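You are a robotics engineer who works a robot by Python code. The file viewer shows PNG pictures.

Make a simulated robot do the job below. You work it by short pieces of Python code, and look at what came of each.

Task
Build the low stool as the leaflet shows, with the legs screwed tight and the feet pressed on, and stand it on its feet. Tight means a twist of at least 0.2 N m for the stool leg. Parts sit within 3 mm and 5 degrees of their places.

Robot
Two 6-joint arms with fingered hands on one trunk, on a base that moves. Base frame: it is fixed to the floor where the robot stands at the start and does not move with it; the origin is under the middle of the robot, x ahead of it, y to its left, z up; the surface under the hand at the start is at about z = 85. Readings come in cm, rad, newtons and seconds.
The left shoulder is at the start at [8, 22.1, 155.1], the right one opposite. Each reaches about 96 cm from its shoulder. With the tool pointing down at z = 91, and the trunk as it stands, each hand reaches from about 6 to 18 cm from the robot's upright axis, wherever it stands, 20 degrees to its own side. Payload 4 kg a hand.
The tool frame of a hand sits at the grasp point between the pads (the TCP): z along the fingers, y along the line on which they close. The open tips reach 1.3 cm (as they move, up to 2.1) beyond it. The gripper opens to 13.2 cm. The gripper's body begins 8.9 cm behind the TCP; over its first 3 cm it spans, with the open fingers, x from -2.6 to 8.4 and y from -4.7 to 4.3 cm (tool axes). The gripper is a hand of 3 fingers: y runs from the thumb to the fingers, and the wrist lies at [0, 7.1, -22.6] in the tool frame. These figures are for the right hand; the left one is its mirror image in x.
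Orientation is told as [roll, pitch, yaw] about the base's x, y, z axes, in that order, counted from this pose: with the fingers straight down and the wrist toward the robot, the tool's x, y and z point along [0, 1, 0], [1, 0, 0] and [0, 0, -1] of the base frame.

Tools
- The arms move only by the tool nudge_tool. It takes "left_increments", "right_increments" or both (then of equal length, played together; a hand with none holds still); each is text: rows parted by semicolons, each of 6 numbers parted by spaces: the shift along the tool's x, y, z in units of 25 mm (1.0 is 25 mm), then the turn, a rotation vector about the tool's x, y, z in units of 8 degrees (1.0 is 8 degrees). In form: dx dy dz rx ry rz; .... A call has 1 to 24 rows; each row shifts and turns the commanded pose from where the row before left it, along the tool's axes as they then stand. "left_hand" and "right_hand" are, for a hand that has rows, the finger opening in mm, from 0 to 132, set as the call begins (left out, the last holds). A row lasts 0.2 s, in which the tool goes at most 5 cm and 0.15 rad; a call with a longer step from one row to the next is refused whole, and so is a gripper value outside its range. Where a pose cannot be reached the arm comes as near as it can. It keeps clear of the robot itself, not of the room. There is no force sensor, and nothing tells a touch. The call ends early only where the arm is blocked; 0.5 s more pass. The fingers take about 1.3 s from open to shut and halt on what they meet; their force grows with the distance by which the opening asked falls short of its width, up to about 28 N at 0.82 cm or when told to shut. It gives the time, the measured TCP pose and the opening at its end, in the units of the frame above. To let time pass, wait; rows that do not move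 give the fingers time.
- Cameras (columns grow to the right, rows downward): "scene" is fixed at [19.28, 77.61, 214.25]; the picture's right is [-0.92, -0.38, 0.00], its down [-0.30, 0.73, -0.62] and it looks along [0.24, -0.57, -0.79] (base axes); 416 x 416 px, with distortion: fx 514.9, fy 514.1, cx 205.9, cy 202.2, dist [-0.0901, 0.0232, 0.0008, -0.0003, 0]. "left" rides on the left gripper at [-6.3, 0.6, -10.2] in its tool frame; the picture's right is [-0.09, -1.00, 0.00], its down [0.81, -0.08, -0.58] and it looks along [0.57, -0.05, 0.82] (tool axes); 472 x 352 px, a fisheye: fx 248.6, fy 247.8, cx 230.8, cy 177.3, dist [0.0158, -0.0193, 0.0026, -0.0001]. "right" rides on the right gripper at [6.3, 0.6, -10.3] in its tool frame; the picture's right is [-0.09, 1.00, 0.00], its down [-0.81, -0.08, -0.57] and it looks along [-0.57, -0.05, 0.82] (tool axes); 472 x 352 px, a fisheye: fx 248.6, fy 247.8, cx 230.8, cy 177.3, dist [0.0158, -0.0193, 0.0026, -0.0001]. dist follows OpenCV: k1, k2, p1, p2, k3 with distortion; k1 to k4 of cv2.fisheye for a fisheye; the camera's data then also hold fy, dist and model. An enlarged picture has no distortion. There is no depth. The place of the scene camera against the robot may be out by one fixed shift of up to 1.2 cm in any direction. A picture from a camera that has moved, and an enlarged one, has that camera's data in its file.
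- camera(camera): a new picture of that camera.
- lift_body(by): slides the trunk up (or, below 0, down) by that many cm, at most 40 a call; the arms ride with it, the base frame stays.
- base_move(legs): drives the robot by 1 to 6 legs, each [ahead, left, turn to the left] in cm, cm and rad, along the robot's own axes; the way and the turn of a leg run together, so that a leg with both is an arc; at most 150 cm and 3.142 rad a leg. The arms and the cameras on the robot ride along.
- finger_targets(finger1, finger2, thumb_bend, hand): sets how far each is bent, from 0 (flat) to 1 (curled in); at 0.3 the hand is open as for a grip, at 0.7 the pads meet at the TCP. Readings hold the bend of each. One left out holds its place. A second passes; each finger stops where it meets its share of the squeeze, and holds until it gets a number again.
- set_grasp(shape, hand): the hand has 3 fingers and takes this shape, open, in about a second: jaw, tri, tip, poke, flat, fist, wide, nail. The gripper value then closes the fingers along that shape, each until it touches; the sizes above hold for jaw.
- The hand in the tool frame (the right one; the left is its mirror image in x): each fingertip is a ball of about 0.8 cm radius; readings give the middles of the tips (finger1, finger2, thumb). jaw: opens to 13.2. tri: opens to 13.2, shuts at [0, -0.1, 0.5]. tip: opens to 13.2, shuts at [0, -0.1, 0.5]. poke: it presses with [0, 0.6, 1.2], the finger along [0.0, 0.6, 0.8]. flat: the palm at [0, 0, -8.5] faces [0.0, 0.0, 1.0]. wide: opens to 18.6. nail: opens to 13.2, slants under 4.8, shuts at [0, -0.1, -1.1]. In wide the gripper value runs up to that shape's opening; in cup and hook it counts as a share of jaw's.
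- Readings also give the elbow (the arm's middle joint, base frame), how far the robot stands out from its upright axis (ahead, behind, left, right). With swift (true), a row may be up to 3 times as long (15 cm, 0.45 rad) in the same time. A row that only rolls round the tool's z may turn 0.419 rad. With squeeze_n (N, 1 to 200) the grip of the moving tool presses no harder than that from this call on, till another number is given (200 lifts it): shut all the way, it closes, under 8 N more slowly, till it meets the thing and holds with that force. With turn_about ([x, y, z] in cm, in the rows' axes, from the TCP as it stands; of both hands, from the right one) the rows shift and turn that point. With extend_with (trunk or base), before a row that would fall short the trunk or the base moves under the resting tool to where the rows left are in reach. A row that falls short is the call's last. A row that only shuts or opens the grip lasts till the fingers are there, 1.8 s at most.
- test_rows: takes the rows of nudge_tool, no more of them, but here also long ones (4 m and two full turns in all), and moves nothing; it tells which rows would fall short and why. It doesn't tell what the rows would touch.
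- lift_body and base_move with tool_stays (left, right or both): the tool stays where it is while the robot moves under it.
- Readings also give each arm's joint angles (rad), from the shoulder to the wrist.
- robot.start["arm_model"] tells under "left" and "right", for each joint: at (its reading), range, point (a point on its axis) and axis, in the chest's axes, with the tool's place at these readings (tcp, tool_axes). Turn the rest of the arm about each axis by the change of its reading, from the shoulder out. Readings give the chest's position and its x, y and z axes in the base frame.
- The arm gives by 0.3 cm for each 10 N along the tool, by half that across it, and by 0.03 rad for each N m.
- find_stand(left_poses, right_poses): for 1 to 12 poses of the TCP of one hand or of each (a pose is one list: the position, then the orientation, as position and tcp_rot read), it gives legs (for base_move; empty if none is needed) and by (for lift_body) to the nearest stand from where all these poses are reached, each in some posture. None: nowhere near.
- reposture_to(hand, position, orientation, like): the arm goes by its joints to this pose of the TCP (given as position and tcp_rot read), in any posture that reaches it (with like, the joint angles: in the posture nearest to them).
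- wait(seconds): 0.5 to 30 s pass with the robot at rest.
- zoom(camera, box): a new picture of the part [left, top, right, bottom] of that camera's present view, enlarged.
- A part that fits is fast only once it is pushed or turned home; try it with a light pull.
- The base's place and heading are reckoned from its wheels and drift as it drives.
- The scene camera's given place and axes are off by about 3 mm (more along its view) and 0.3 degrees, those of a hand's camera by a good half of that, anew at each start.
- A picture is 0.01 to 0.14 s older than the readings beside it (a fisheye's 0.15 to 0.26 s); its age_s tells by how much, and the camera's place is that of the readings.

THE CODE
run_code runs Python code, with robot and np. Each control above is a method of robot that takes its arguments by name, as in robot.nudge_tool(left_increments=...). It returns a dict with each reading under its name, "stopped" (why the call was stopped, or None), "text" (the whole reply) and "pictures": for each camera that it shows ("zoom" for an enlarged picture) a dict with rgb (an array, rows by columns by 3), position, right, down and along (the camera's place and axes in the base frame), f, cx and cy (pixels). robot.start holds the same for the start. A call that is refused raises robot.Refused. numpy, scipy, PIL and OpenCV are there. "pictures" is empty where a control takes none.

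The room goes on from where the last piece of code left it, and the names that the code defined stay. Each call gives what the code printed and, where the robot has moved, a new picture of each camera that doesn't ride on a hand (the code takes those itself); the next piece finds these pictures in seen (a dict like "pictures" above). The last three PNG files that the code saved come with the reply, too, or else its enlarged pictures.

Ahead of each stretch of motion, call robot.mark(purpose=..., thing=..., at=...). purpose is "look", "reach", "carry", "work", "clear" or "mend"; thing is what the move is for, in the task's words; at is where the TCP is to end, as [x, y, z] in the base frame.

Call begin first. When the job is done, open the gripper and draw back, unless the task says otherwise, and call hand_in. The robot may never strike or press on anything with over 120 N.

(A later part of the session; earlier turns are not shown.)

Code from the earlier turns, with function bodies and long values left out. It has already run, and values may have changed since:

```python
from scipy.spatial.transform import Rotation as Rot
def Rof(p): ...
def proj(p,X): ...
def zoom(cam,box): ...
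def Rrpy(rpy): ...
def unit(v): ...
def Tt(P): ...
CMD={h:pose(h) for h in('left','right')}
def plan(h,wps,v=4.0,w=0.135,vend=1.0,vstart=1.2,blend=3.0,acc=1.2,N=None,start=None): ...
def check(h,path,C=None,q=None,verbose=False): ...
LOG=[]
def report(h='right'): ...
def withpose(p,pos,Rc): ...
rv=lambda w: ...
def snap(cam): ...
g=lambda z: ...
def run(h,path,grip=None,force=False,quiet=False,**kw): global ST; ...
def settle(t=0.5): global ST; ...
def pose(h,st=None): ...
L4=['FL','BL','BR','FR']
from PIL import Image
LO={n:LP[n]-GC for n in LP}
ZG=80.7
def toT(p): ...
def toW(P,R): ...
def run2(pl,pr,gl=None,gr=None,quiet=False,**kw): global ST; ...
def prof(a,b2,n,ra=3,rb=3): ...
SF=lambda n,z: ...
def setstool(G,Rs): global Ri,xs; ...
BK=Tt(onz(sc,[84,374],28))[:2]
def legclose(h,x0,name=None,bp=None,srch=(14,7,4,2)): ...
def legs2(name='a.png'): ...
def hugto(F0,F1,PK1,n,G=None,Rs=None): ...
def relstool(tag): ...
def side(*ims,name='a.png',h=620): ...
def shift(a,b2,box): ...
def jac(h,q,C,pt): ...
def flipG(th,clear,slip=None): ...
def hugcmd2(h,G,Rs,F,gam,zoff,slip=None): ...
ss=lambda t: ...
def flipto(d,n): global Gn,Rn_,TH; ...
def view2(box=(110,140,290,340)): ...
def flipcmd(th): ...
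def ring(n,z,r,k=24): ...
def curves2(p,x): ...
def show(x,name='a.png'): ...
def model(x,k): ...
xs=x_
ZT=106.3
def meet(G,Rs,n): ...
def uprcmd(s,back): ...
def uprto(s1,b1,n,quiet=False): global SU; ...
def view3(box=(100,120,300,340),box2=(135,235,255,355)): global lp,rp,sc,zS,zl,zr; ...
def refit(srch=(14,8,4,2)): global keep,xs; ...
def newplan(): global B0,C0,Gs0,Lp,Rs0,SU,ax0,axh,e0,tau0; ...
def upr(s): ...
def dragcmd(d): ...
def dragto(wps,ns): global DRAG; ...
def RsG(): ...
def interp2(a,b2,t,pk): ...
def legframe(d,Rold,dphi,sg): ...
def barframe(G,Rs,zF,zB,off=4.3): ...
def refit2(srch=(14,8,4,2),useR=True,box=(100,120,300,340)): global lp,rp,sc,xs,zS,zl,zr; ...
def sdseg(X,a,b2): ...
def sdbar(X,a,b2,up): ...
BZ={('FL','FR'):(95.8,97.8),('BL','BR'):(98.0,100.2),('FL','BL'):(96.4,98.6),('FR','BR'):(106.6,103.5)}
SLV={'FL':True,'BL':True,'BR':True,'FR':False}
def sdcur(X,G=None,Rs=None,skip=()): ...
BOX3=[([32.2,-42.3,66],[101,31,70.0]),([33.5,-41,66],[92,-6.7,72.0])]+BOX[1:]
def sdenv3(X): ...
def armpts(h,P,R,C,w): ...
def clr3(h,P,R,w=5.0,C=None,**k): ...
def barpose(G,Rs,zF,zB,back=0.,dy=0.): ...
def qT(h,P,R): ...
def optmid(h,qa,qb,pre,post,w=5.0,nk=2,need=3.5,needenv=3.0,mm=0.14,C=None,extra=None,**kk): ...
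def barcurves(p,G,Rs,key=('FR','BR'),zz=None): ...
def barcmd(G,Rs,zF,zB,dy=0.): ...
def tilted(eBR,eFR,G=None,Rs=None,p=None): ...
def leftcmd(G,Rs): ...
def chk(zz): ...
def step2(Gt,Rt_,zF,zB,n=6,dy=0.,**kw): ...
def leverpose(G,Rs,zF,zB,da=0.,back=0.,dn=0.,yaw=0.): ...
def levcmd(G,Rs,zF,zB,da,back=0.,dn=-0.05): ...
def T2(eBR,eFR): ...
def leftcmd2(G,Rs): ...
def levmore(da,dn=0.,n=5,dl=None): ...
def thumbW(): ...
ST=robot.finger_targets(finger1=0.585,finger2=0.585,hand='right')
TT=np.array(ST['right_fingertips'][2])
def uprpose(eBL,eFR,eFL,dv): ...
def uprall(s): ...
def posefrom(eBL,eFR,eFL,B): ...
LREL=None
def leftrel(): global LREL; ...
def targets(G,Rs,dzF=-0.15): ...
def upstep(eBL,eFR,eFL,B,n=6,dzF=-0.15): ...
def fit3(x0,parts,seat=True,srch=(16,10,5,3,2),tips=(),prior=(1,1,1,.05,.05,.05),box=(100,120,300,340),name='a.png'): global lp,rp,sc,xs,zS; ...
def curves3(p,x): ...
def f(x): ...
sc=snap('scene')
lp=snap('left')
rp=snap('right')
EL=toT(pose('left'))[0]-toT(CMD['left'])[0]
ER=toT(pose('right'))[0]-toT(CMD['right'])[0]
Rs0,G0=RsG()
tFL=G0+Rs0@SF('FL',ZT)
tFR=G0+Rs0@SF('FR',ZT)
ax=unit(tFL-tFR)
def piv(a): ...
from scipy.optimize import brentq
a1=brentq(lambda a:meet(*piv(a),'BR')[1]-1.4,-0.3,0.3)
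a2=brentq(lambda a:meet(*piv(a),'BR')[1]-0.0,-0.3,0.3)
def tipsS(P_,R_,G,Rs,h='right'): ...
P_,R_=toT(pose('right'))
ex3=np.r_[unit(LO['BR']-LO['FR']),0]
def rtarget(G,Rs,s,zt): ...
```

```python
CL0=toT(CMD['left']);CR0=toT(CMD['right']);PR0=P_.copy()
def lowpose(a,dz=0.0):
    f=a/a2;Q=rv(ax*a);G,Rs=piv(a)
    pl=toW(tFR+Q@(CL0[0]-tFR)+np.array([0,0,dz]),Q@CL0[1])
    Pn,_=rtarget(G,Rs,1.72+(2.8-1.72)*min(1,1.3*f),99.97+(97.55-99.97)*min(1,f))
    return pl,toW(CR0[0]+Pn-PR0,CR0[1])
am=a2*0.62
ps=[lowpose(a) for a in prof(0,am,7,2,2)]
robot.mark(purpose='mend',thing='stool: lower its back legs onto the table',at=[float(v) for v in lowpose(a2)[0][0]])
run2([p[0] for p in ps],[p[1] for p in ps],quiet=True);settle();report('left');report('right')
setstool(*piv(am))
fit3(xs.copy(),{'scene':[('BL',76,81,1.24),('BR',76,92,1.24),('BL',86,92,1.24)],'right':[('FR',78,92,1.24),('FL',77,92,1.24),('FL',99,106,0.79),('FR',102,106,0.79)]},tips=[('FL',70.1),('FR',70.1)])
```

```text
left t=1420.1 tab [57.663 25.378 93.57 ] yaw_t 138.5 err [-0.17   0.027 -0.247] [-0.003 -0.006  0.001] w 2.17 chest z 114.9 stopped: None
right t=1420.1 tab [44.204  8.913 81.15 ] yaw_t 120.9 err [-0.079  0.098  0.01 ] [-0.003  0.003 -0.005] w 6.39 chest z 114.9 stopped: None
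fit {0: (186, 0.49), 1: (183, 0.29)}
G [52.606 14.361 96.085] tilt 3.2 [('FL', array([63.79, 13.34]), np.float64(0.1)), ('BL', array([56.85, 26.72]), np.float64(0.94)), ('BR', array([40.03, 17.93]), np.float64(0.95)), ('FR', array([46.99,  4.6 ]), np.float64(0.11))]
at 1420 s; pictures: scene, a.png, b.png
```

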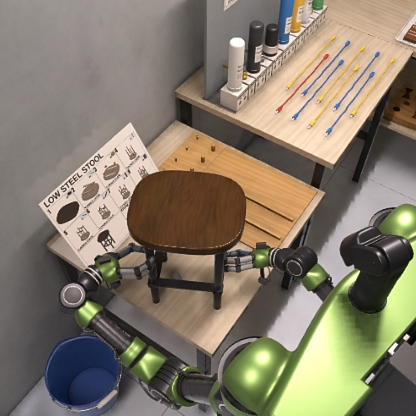

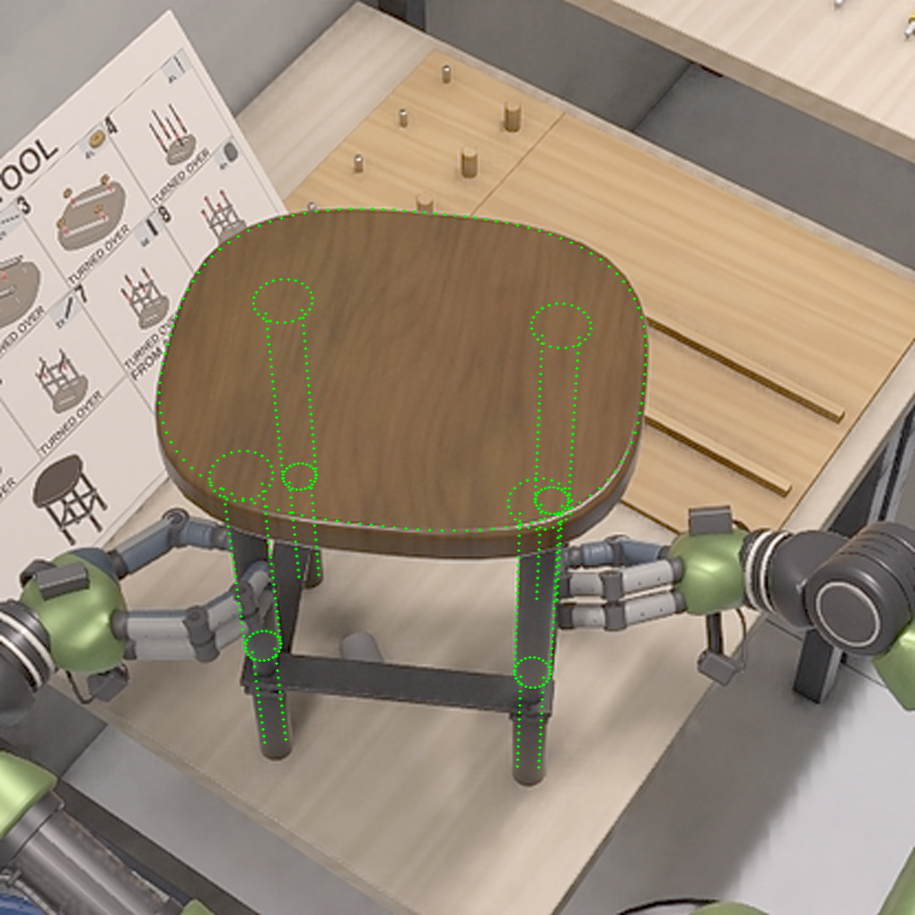

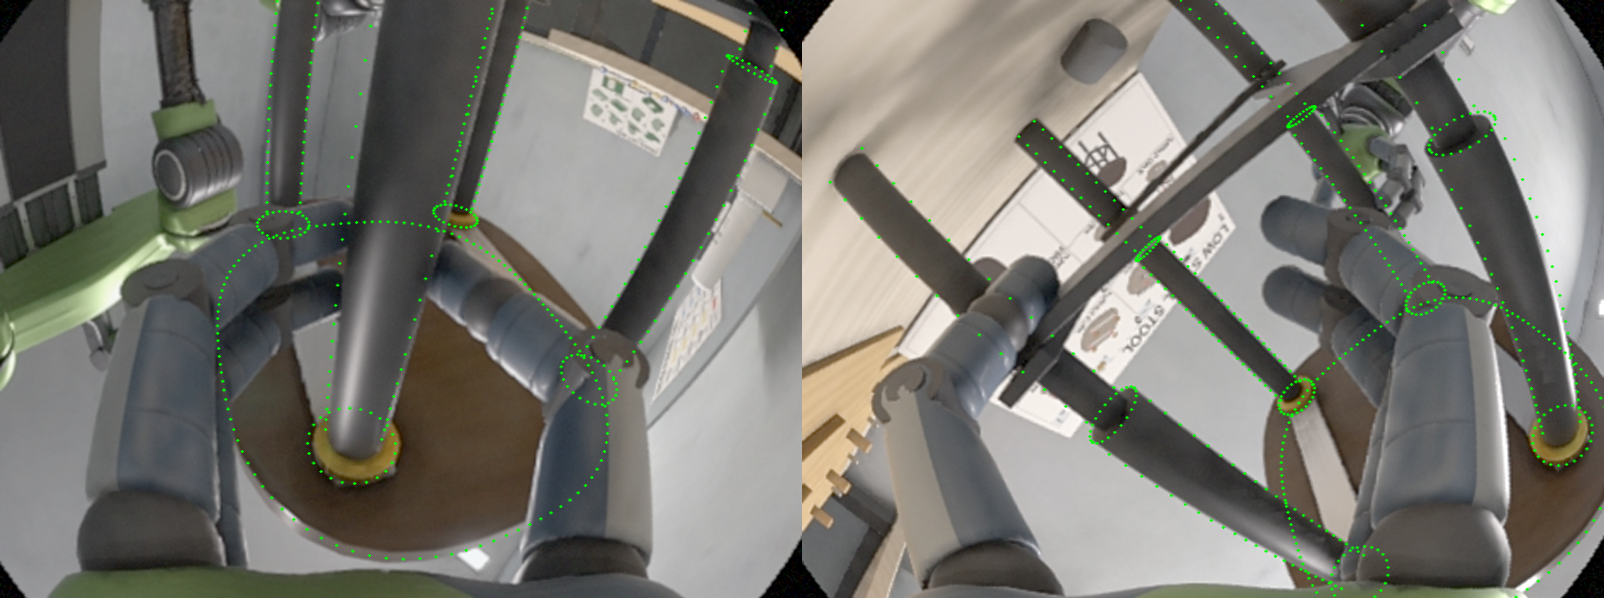

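```python
ps=[lowpose(a) for a in prof(am,a2,6,2,3)]
run2([p[0] for p in ps],[p[1] for p in ps],quiet=True);settle();report('left');report('right')
setstool(*piv(a2))
fit3(xs.copy(),{'scene':[('BL',76,81,1.24),('BR',76,92,1.24),('BL',86,92,1.24)],'right':[('FR',78,92,1.24),('FL',77,92,1.24),('FL',99,106,0.79),('FR',102,106,0.79)]},tips=[('FL',70.1),('FR',70.1)])
print(ST['left_joint angles'],ST['right_joint angles'])
```

```text
left t=1422.1 tab [56.999 26.605 92.84 ] yaw_t 138.2 err [-0.067 -0.18   0.037] [ 0.    -0.001 -0.001] w 2.17 chest z 114.88 stopped: None
right t=1422.1 tab [43.838  9.852 82.   ] yaw_t 120.8 err [-0.008  0.014 -0.194] [-0.001  0.004 -0.006] w 6.44 chest z 114.88 stopped: None
fit {0: (184, 0.56), 1: (182, 0.28)}
G [52.014 15.625 95.721] tilt 0.1 [('FL', array([63.84, 13.35]), np.float64(0.1)), ('BL', array([56.93, 26.72]), np.float64(0.13)), ('BR', array([40.1 , 17.96]), np.float64(0.14)), ('FR', array([47.02,  4.64]), np.float64(0.11))]
[0.232, 0.469, 0.0, 1.443, 1.618, -1.576, -2.69] [-0.035, -0.428, 0.0, 2.402, 0.248, -0.937, -1.321]
at 1422 s; pictures: scene, a.png, b.png
```

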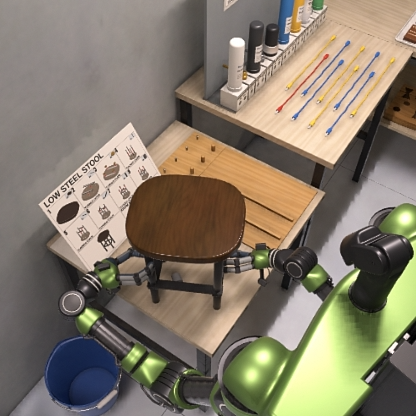

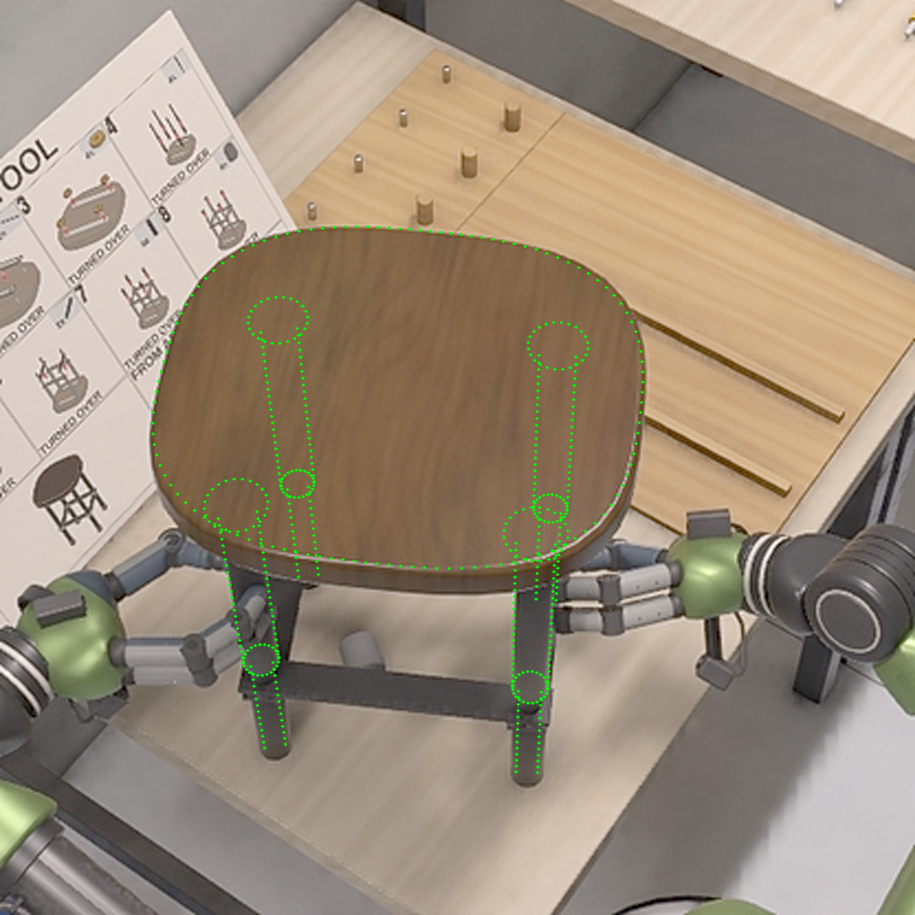

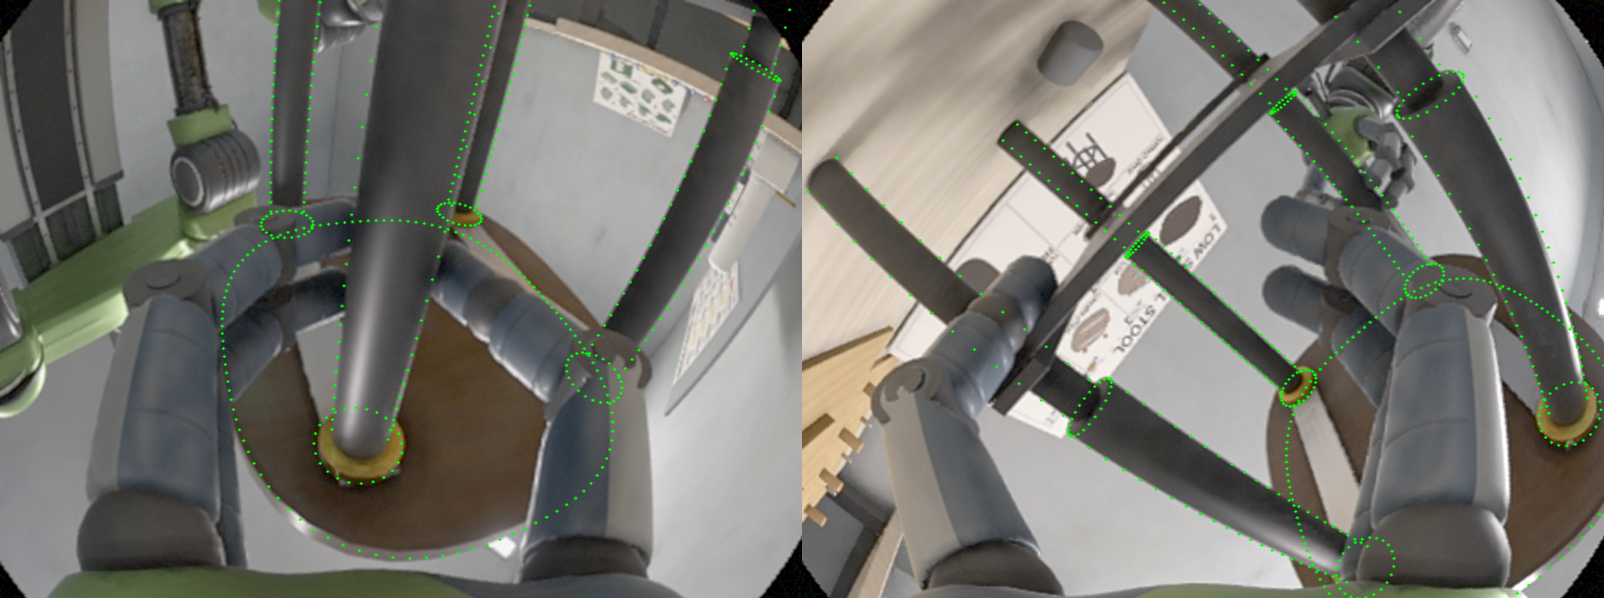

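```python
print(BZ,SLV,BOX3,BK)
PL,RL_=toT(pose('left'));print(PL,RL_)
PRr,RRr=toT(pose('right'));print(PRr,RRr)
Rs,G=RsG();bl=meet(G,Rs,'BL')[0]
for a in(0.2,0.35,0.5,0.6,-0.2):
    Q=rv([0,0,a]);c=toT(CMD['left']);p_=toW(bl+Q@(c[0]-bl),Q@c[1]);print(a,check('left',[p_]))
side(g(zoom('right',(70,130,140,200))),g(zoom('right',(130,5,200,75))),name='a.png',h=600)
```

```text
{('FL', 'FR'): (95.8, 97.8), ('BL', 'BR'): (98.0, 100.2), ('FL', 'BL'): (96.4, 98.6), ('FR', 'BR'): (106.6, 103.2)} {'FL': True, 'BL': True, 'BR': True, 'FR': False} [([32.2, -42.3, 66], [101, 31, 70.0]), ([33.5, -41, 66], [92, -6.7, 72.0]), ([34.5, -40, 60], [99, 28, 66]), ([31.4, -121, 81.5], [101, -42, 87]), ([34.5, -120, 74], [99, -44, 82]), ([72, -121, 85], [101, -45, 150]), ([-150, -190, 80], [101, -121, 100]), ([-150, -190, 0], [101, -123, 36]), ([35, 24.5, 0], [39, 28.5, 68]), ([35, -47.8, 0], [39, -36.5, 82]), ([35, -121, 0], [39, -116.5, 82]), ([39, 24.5, 30], [97, 28.5, 35]), ([39, -47.8, 30.5], [97, -36.5, 35]), ([39, -121, 30], [97, -116.5, 35]), ([100, -200, 0], [120, 100, 200])] [76.116 50.444]
[56.999 26.605 92.84 ] [[ 0.114 -0.745 -0.658]
 [ 0.038  0.665 -0.746]
 [ 0.993  0.06   0.104]]
[43.838  9.852 82.   ] [[-0.439 -0.392  0.808]
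 [ 0.48   0.658  0.58 ]
 [-0.759  0.643 -0.101]]
0.2 (0.373, 0.17, array([ 0.261,  0.357,  0.   ,  1.613,  1.55 , -1.415, -2.629]))
0.35 (0.421, 0.3, array([ 0.274,  0.269,  0.   ,  1.742,  1.483, -1.292, -2.581]))
0.5 (0.474, 0.42, array([ 0.277,  0.18 ,  0.   ,  1.864,  1.401, -1.165, -2.528]))
0.6 (0.513, 0.5, array([ 0.271,  0.121,  0.   ,  1.94 ,  1.335, -1.077, -2.489]))
-0.2 (0.238, 0.22, array([ 0.191,  0.597,  0.   ,  1.226,  1.656, -1.733, -2.764]))
at 1422 s; pictures: a.png
```

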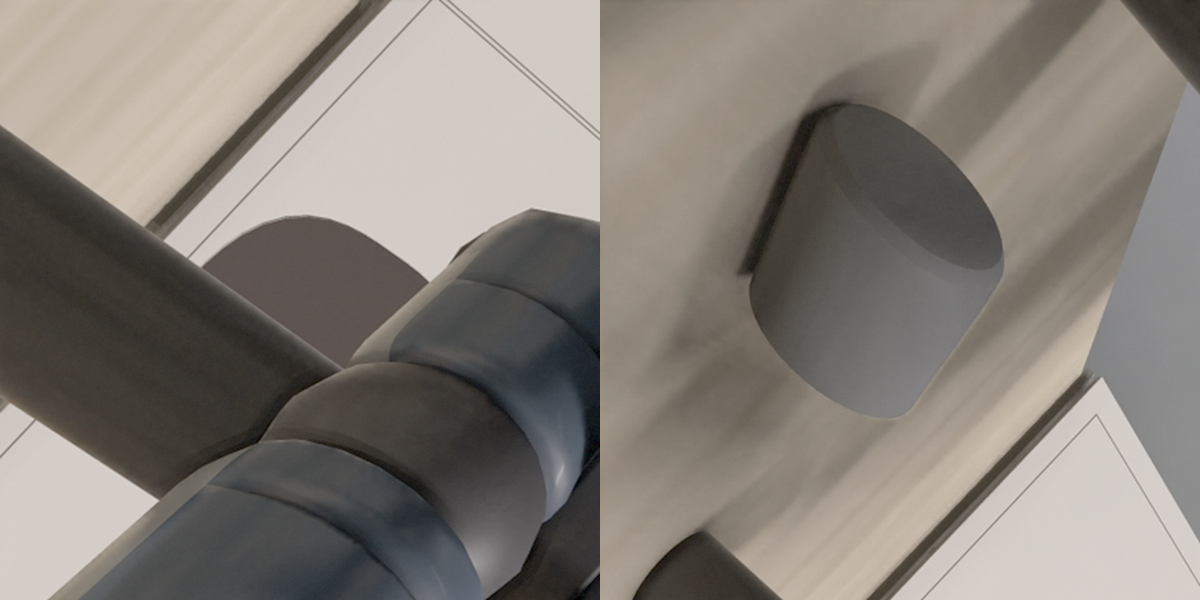

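```python
Rs,G=RsG();bl=meet(G,Rs,'BL')[0];exw=Rs@ex3;eyw=Rs@np.r_[unit(LO['FL']-LO['FR']),0]
cR=toT(CMD['right']);cL=toT(CMD['left'])
p1=cR[0]+exw*0.9+np.array([0,0,-1.9]);p2_=p1-eyw*2.6+np.array([0,0,-0.35])+exw*0.3;p3=p2_-eyw*3.5
pr=plan('right',[toW(p1,cR[1]),toW(p2_,cR[1]),toW(p3,cR[1])],v=1.0,vstart=0.4,vend=0.5,blend=0.6,acc=0.2)
print(len(pr))
BZ={('FL','FR'):(95.8,98.0),('BL','BR'):(95.8,95.8),('FL','BL'):(96.4,96.4),('FR','BR'):(98.6,96.4)}
for p in pr[::2]: print(Tt(p[0]),clr3('right',*toT(p),w=6.4))
def twistpose(c,ctr,a): Q=rv([0,0,a]);return toW(ctr+Q@(c[0]-ctr),Q@c[1])
pl=[twistpose(cL,bl,a) for a in prof(0,0.45,len(pr),2,3)]
robot.mark(purpose='mend',thing='stool leg BL: twist tight again; right thumb out from under the bar',at=[float(v) for v in pl[-1][0]])
run2(pl,pr,quiet=True);settle();report('left');report('right')
print(np.array(ST['left_joint angles'])-check('left',[CMD['left']])[2])
sc=snap('scene');lp=snap('left');rp=snap('right')
Image.fromarray(np.hstack([g(lp),g(rp)])).resize((1700,634),Image.LANCZOS).save('b.png')
```

```text
10
[43.752 10.019 81.765] (-0.7, 6.1, 0.18)
[43.345 10.526 80.435] (-0.6, 4.8, 0.21)
[41.602  9.943 80.036] (-0.1, 4.8, 0.19)
[39.872  9.133 79.949] (1.6, 5.5, 0.17)
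[38.382  8.361 79.95 ] (3.2, 5.6, 0.15)
left t=1424.9 tab [56.788 26.707 92.89 ] yaw_t 164.0 err [-0.235 -0.13   0.087] [-0.004 -0.007 -0.002] w 2.14 chest z 114.87 stopped: None
right t=1424.9 tab [37.778  8.198 79.92 ] yaw_t 121.0 err [-0.097  0.099 -0.031] [-0.004 -0.    -0.003] w 6.27 chest z 114.87 stopped: None
[ 0.001 -0.01   0.     0.015  0.006 -0.001 -0.003]
at 1425 s; pictures: scene, b.png
```

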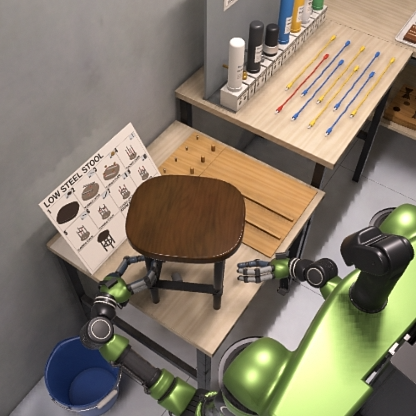

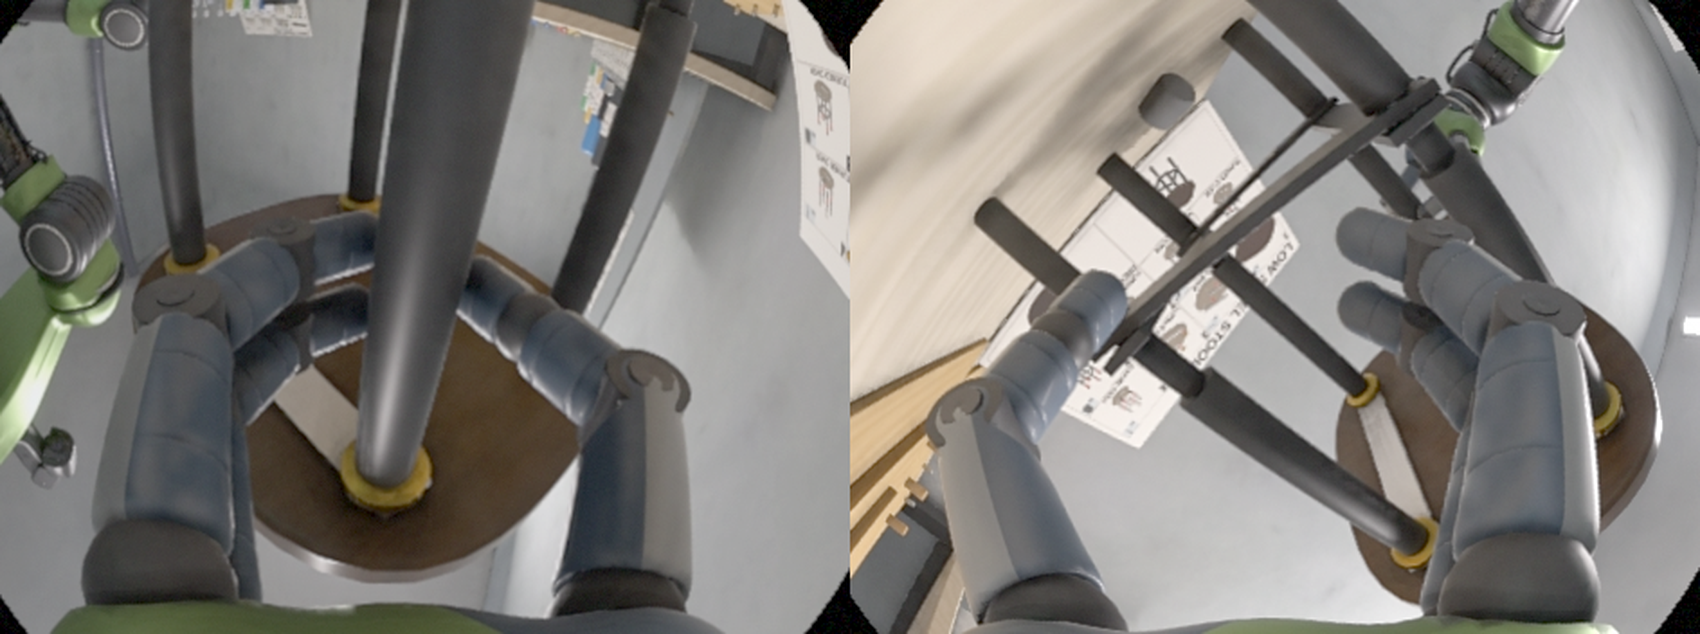

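```python
PL,RL_=toT(pose('left'));Rs,G=RsG();a_=RL_.T@(G+Rs@SF('BL',83.5)-PL);d_=RL_.T@Rs[:,2];a_=a_-d_*a_[0]/d_[0];print(a_,d_)
x,im=legclose('left',[a_[1],a_[2],-d_[1]/d_[0],-d_[2]/d_[0]])
ctr=PL+RL_@np.array([0,x[0],x[1]]);print(ctr,bl)
print(ST['left_fingertips'],ST['left_bend'])
for e in LOG[-4:]: print(e[0],e[2]['clock'],e[2]['left_fingertips'],e[2]['left_bend'])
lp=snap('left')
side(im,g(zoom('left',(185,235,245,295))),name='a.png',h=700)
# earlier tightening records
for i,e in enumerate(LOG):
    pass
print(len(LOG))
```

```text
[ 0.    -0.18  -0.024] [-0.993 -0.051 -0.108]
fit {0: (87, 0.04)}
left leg in hand y,z,slopes [-0.047 -0.032 -0.055 -0.091]
[56.842 26.724 92.884] [56.93  26.719 70.   ]
[[-1.27, 1.54, 0.37], [1.16, 1.59, 0.42], [0.0, -1.86, 0.36]] [0.66, 0.65, 0.63]
both 1417.2 [[-1.2, 1.65, 0.4], [1.22, 1.7, 0.46], [-0.01, -1.88, 0.42]] [0.66, 0.65, 0.64]
both 1419.6 [[-1.2, 1.65, 0.4], [1.27, 1.73, 0.52], [0.05, -1.79, 0.27]] [0.66, 0.64, 0.64]
both 1421.6 [[-1.27, 1.54, 0.37], [1.23, 1.74, 0.51], [0.0, -1.86, 0.36]] [0.66, 0.65, 0.63]
both 1424.4 [[-1.27, 1.54, 0.37], [1.16, 1.59, 0.42], [0.0, -1.86, 0.36]] [0.66, 0.65, 0.63]
385
at 1425 s; pictures: a.png
```

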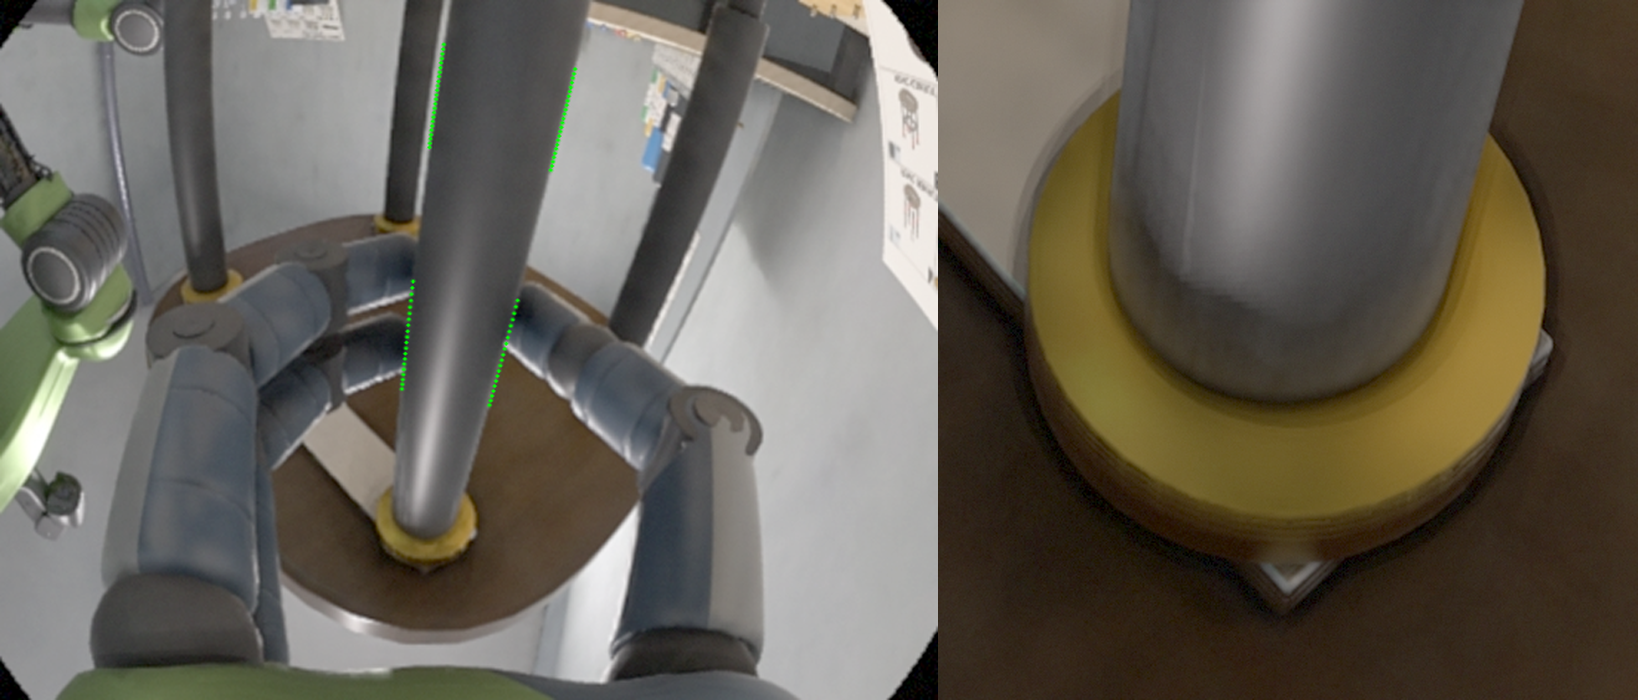

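```python
z_before=g(zoom('left',(185,215,255,285)))
cL=toT(CMD['left']);c0=ctr+ (cL[0]-toT(pose('left'))[0])
angs=prof(0,0.4,6,2,2);pl=[]
for a in angs:
    p,r=toT(twistpose(cL,c0,a));pl.append(toW(p+np.array([-0.16,-0.09,0.04])*a/0.4,r))
robot.mark(purpose='mend',thing='stool leg BL: twist tight again',at=[float(v) for v in pl[-1][0]])
run('left',pl,quiet=True);settle();report('left');print(ST['left_fingertips'],ST['left_bend'])
lp=snap('left');side(z_before,g(zoom('left',(185,215,255,285))),name='a.png',h=750)
```

```text
left t=1427.0 tab [56.78  26.571 92.79 ] yaw_t 186.3 err [-0.094 -0.156 -0.053] [-0.003 -0.005 -0.012] w 2.13 chest z 114.87 stopped: None
[[-1.27, 1.54, 0.37], [1.16, 1.59, 0.42], [0.0, -1.86, 0.36]] [0.66, 0.66, 0.63]
at 1427 s; pictures: scene, a.png
```

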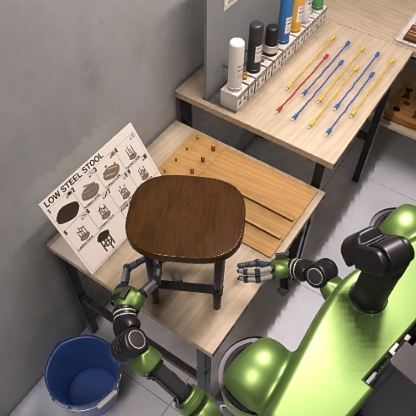

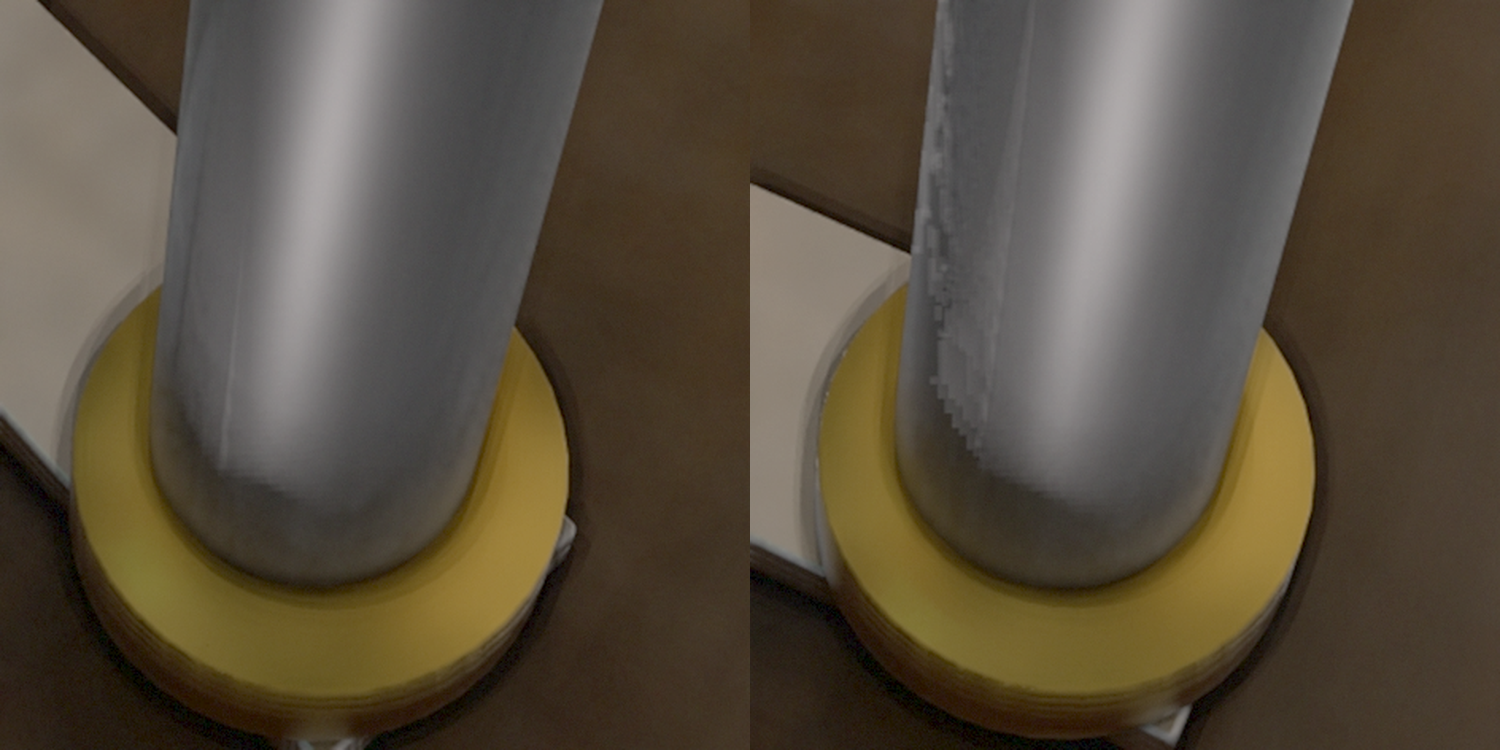

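```python
cL=toT(CMD['left']);PL,RL_=toT(pose('left'));c0=PL+RL_@np.array([0,x[0],x[1]])+(cL[0]-PL)
pl=[twistpose(cL,c0,a) for a in prof(0,0.12,3,1.5,1.5)]
run('left',pl,quiet=True);settle();report('left');print(ST['left_fingertips'],ST['left_bend'])
```

```text
left t=1428.6 tab [56.761 26.566 92.79 ] yaw_t -166.6 err [-0.118 -0.156 -0.053] [-0.002 -0.002 -0.008] w 2.13 chest z 114.87 stopped: None
[[-1.27, 1.54, 0.37], [1.16, 1.59, 0.42], [0.0, -1.86, 0.36]] [0.66, 0.66, 0.63]
at 1429 s; pictures: scene
```

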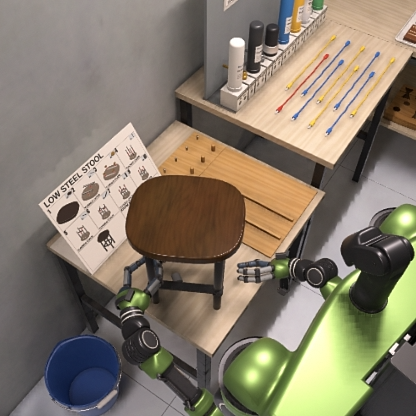

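```python
def poseof(S,h):
    global ST
    old=ST;ST=S
    try: return pose(h)
    finally: ST=old
for i in list(range(len(LOG)-45,len(LOG))):
    hh,c,S=LOG[i]
    if hh=='right': continue
    c=c['left'] if hh=='both' else c
    P,R=poseof(S,'left');e=c[1].T@Rot.from_matrix(R@c[1].T).as_rotvec()
    print(i,S['clock'],'w',S['left_width'],'erot',e.round(3),'epos',(c[1].T@(P-c[0])).round(2),S['left_fingertips'][2],S['left_fingertips'][0])
```

```text
349 1245.8 w 6.33 erot [ 0. -0.  0.] epos [ 0.07 -0.13 -0.21] [-0.02, -4.15, 0.44] [-1.15, 3.93, 0.41]
350 1248.0 w 6.33 erot [-0.003  0.001  0.   ] epos [-0.07 -0.03 -0.15] [-0.02, -4.15, 0.44] [-1.15, 3.93, 0.41]
351 1256.1 w 6.33 erot [-0.001  0.001 -0.006] epos [ 0.01 -0.21 -0.17] [-0.02, -4.15, 0.44] [-1.15, 3.93, 0.41]
352 1259.1 w 0.62 erot [ 0.004  0.001 -0.001] epos [-0.05 -0.06 -0.23] [-0.01, -0.69, 0.3] [-1.23, 1.26, 0.5]
353 1260.8 w 0.07 erot [ 0.019  0.002 -0.003] epos [-0.11  0.23 -0.47] [-0.02, 0.34, -0.27] [-1.13, 0.42, 0.37]
354 1262.5 w 0.07 erot [ 0.03   0.002 -0.006] epos [-0.08  0.27 -0.77] [-0.02, 0.34, -0.27] [-1.13, 0.42, 0.37]
355 1264.8 w 0.07 erot [ 0.02  -0.047 -0.022] epos [ 0.65  0.39 -0.8 ] [-0.02, 0.34, -0.27] [-1.13, 0.42, 0.37]
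356 1266.9 w 0.07 erot [ 0.03  -0.045 -0.022] epos [ 0.79  0.54 -0.8 ] [-0.02, 0.34, -0.27] [-1.13, 0.42, 0.37]
357 1270.8 w 0.07 erot [ 0.    -0.027 -0.019] epos [ 0.67  0.11 -1.27] [-0.02, 0.34, -0.27] [-1.13, 0.42, 0.37]
358 1275.3 w 0.07 erot [-0.008  0.021 -0.016] epos [ 0.03 -0.14 -1.6 ] [-0.02, 0.34, -0.27] [-1.13, 0.42, 0.37]
359 1282.4 w 0.0 erot [ 0.03   0.064 -0.066] epos [-0.19  0.32 -0.83] [-0.04, 1.36, -0.77] [-1.15, -0.4, -0.08]
360 1287.1 w 0.0 erot [ 0.026  0.048 -0.005] epos [-0.39  0.17 -0.87] [0.0, 1.54, -0.55] [-1.19, -0.76, -0.14]
361 1298.3 w 0.0 erot [ 0.028  0.056 -0.042] epos [-0.23  0.17 -0.97] [0.02, 1.58, -0.69] [-1.24, -0.83, -0.1]
362 1312.9 w 0.0 erot [ 0.041  0.067 -0.072] epos [-0.23  0.5  -0.73] [-0.05, 1.63, -0.64] [-1.26, -0.73, -0.07]
363 1323.4 w 0.0 erot [ 0.044  0.058 -0.075] epos [-0.03  0.39 -0.76] [-0.05, 1.63, -0.64] [-1.26, -0.73, -0.07]
364 1335.2 w 0.0 erot [-0.002  0.006  0.003] epos [0.1  0.18 0.01] [0.02, 0.81, -0.2] [-1.18, -0.61, 0.15]
365 1350.5 w 4.57 erot [-0.001 -0.001 -0.   ] epos [ 0.08  0.05 -0.03] [-0.02, -3.22, 0.36] [-1.16, 3.05, 0.6]
366 1365.6 w 2.15 erot [-0.001  0.002 -0.003] epos [0.17 0.05 0.23] [-0.05, -1.78, 0.26] [-1.23, 1.73, 0.57]
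371 1392.9 w 2.08 erot [-0.006 -0.003  0.001] epos [-0.09  0.37  0.44] [0.02, -1.8, 0.25] [-1.16, 1.68, 0.53]
372 1394.9 w 2.05 erot [-0.009 -0.005  0.003] epos [-0.12  0.36  0.67] [-0.02, -1.82, 0.36] [-1.16, 1.68, 0.53]
373 1397.1 w 2.04 erot [-0.003  0.002 -0.006] epos [ 0.05 -0.04  0.16] [-0.02, -1.82, 0.36] [-1.16, 1.68, 0.53]
377 1407.7 w 2.03 erot [-0.007 -0.     0.007] epos [-0.24  0.48  0.31] [0.04, -1.72, 0.26] [-1.22, 1.75, 0.43]
378 1410.0 w 2.02 erot [-0.002 -0.001  0.006] epos [-0.07  0.15  0.24] [0.02, -1.72, 0.38] [-1.22, 1.7, 0.47]
380 1414.7 w 2.06 erot [0.007 0.001 0.001] epos [ 0.15  0.1  -0.04] [-0.01, -1.88, 0.42] [-1.2, 1.65, 0.4]
381 1417.2 w 2.06 erot [-0.004 -0.005  0.007] epos [0.   0.09 0.24] [-0.01, -1.88, 0.42] [-1.2, 1.65, 0.4]
382 1419.6 w 2.17 erot [ 0.001 -0.002  0.007] epos [-0.27  0.11  0.08] [0.05, -1.79, 0.27] [-1.2, 1.65, 0.4]
383 1421.6 w 2.17 erot [-0.001 -0.001  0.002] epos [ 0.02 -0.08  0.18] [0.0, -1.86, 0.36] [-1.27, 1.54, 0.37]
384 1424.4 w 2.14 erot [-0.005  0.002  0.007] epos [0.05 0.2  0.2 ] [0.0, -1.86, 0.36] [-1.27, 1.54, 0.37]
385 1426.5 w 2.13 erot [-0.013  0.001  0.003] epos [-0.07  0.11  0.14] [0.0, -1.86, 0.36] [-1.27, 1.54, 0.37]
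386 1428.1 w 2.13 erot [-0.008  0.002  0.   ] epos [-0.08  0.15  0.12] [0.0, -1.86, 0.36] [-1.27, 1.54, 0.37]
at 1429 s; pictures: none, as the robot has not moved
```

```python
for k in range(2):
    cL=toT(CMD['left']);PL,RL_=toT(pose('left'));c0=PL+RL_@np.array([0,x[0],x[1]])+(cL[0]-PL)
    pl=[twistpose(cL,c0,a) for a in prof(0,0.2,3,1.5,1.5)]
    run('left',pl,quiet=True);report('left');print(ST['left_fingertips'],ST['left_bend'])
settle();report('left')
x,im=legclose('left',x);side(im,name='a.png',h=560)
```

```text
left t=1429.7 tab [56.741 26.562 92.79 ] yaw_t -155.2 err [-0.146 -0.154 -0.053] [-0.003 -0.    -0.009] w 2.11 chest z 114.84 stopped: None
[[-1.2, 1.4, 0.42], [1.16, 1.59, 0.42], [0.0, -1.86, 0.36]] [0.67, 0.66, 0.63]
left t=1430.8 tab [56.71  26.482 92.94 ] yaw_t -143.4 err [-0.188 -0.229  0.097] [ 0.003  0.001 -0.004] w 2.09 chest z 114.84 stopped: None
[[-1.2, 1.4, 0.42], [1.16, 1.59, 0.42], [0.0, -1.86, 0.36]] [0.67, 0.66, 0.63]
left t=1431.3 tab [56.722 26.474 92.94 ] yaw_t -143.3 err [-0.176 -0.237  0.097] [ 0.003  0.001 -0.002] w 2.1 chest z 114.84 stopped: None
fit {0: (87, 0.02)}
left leg in hand y,z,slopes [-0.046 -0.296 -0.057 -0.103]
at 1431 s; pictures: scene, a.png
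```

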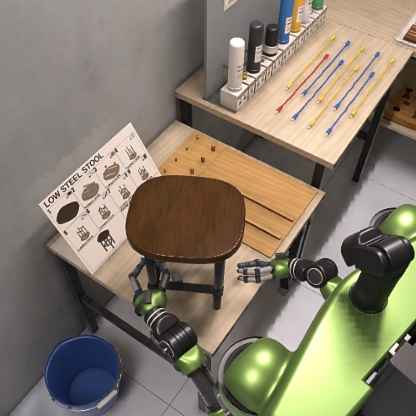

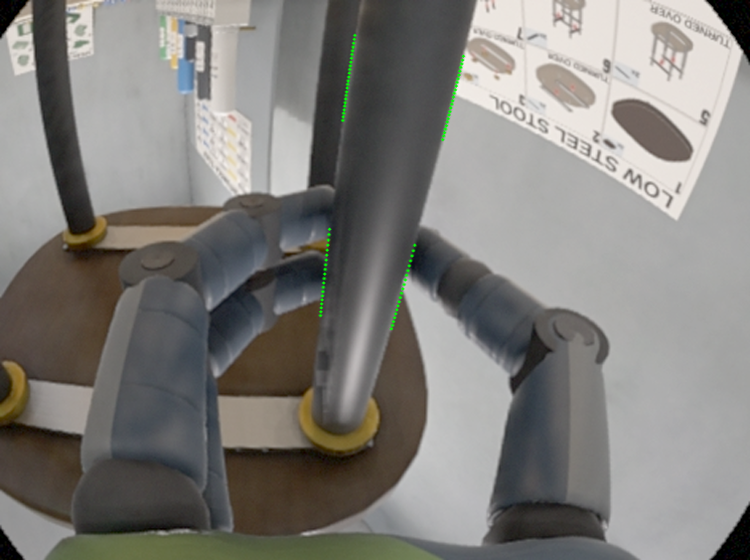

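```python
import cv2
def avgzoom(cam,box,n=8): return np.mean([zoom(cam,box)['rgb'].astype(float) for _ in range(n)],0)
def hp(a,s1=1.2,s2=12,gain=40):
    y=a.mean(2);d=cv2.GaussianBlur(y,(0,0),s1)-cv2.GaussianBlur(y,(0,0),s2);return np.repeat(np.clip(128+gain*d,0,255).astype(np.uint8)[...,None],3,2)
BX1=(222,10,300,88);BX2=(185,225,245,285)
A1=avgzoom('left',BX1);A2=avgzoom('left',BX2);print(A1.shape,A2.shape)
side(hp(A1),hp(A2,gain=25),name='a.png',h=800)
for i,(hh,c,S) in enumerate(LOG[:260]):
    for h in(('left','right') if hh=='both' else (hh,)):
        cc=c[h] if hh=='both' else c
        try: P,R=np.array(S[h+'_position']),Rrpy(S[h+'_tcp_rot'])
        except: continue
        e=cc[1].T@Rot.from_matrix(R@cc[1].T).as_rotvec()
        if 0.012<abs(e[2])<0.06 and np.abs(e[:2]).max()<0.012 and S['clock']<700: print(i,h,S['clock'],S[h+'_width'],e.round(3),P.round(1))
```

```text
(472, 472, 3) (472, 472, 3)
73 right 251.5 3.22 [-0.003  0.001 -0.013] [ 64.6   8.  101.2]
85 right 275.3 0.83 [-0.003  0.007 -0.016] [ 65.2   9.4 101. ]
125 right 443.3 0.44 [-0.007 -0.01  -0.015] [ 46.3  -6.  100.7]
126 right 444.6 0.4 [-0.004 -0.009 -0.013] [ 46.5  -6.3 100.8]
132 right 465.5 1.77 [-0.001  0.002 -0.014] [46.  -6.7 91.7]
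156 right 600.2 0.63 [ 0.002 -0.001  0.012] [ 50.3  12.5 101.1]
158 right 612.3 0.57 [-0.004 -0.005  0.013] [ 49.7  11.4 101. ]
160 right 623.4 3.77 [-0.    -0.003  0.015] [ 50.6  12.  101.4]
161 right 630.5 0.83 [-0.001 -0.005  0.014] [ 49.8  11.2 101.2]
162 right 635.2 0.73 [ 0.002 -0.006  0.013] [ 50.3  12.4 101.2]
at 1431 s; pictures: a.png
```

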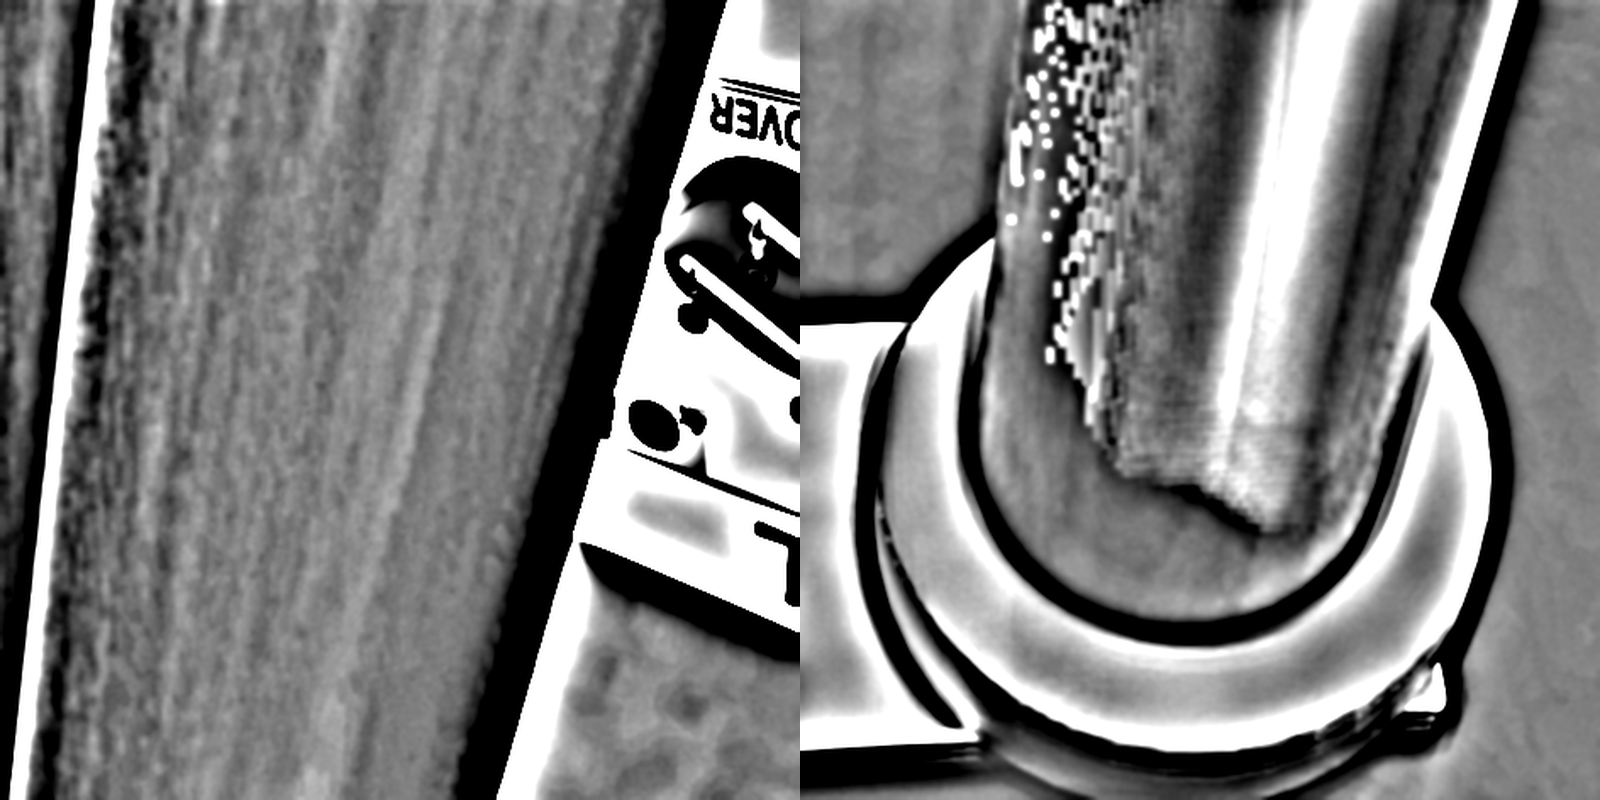

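```python
def unwrap(h,x,box,n=8,t0=None):
    bp=snap(h);zs=[zoom(h,box) for _ in range(n)];z=withpose(zs[0],bp['position'],Rof(bp));A=np.mean([q['rgb'].astype(float) for q in zs],0).mean(2)
    P,R=pose(h);sg=1 if h=='right' else -1
    ts=np.linspace(*(t0 or (4.0,6.0)),160);an=np.radians(np.arange(-65,65,0.25))
    C=np.stack([sg*ts,x[0]+x[2]*ts,x[1]+x[3]*ts],1)
    X=C[:,None,:]+1.24*np.stack([0*an,np.sin(an),-np.cos(an)],1)[None]
    uv=proj(z,P+X.reshape(-1,3)@R.T).reshape(len(ts),len(an),2).astype(np.float32)
    I=cv2.remap(A.astype(np.float32),uv[...,0],uv[...,1],cv2.INTER_LINEAR,borderMode=cv2.BORDER_REFLECT)
    return cv2.GaussianBlur(I,(0,0),sigmaX=1.5,sigmaY=4)-cv2.GaussianBlur(I,(0,0),sigmaX=14,sigmaY=4)
def texshift(Ua,Ub):
    best=[]
    for s in range(-120,121):
        a=Ua[10:-10,130:390];b_=Ub[10:-10,130+s:390+s];best.append((a*b_).sum()/np.sqrt((a*a).sum()*(b_*b_).sum()))
    best=np.array(best);return np.radians((best.argmax()-120)*0.25),best.max(),best[120]
U0=unwrap('left',x,BX1)
cL=toT(CMD['left']);PL,RL_=toT(pose('left'));c0=PL+RL_@np.array([0,x[0],x[1]])+(cL[0]-PL)
pl=[twistpose(cL,c0,a) for a in prof(0,0.2,3,1.5,1.5)]
print(clr3('left',*toT(pl[-1]),w=2.1,skip=('BL',)))
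run('left',pl,quiet=True);report('left');settle();report('left')
x,im=legclose('left',x);U1=unwrap('left',x,BX1);print(texshift(U0,U1))
Image.fromarray(np.clip(128+150*np.vstack([U0,U1]),0,255).astype(np.uint8)).resize((1040,640)).save('a.png')
```

```text
(6.9, 13.2, 0.24)
left t=1432.4 tab [56.957 26.481 92.83 ] yaw_t -132.4 err [ 0.01  -0.263 -0.013] [-0.003 -0.004 -0.012] w 2.1 chest z 114.83 stopped: None
left t=1432.9 tab [56.952 26.5   92.83 ] yaw_t -132.3 err [ 0.005 -0.244 -0.013] [-0.003 -0.003 -0.01 ] w 2.1 chest z 114.84 stopped: None
fit {0: (85, 0.04)}
left leg in hand y,z,slopes [-0.067 -0.284 -0.06  -0.109]
(np.float64(-0.13962634015954636), np.float32(0.3478911), np.float32(-0.048103232))
at 1433 s; pictures: scene, a.png
```

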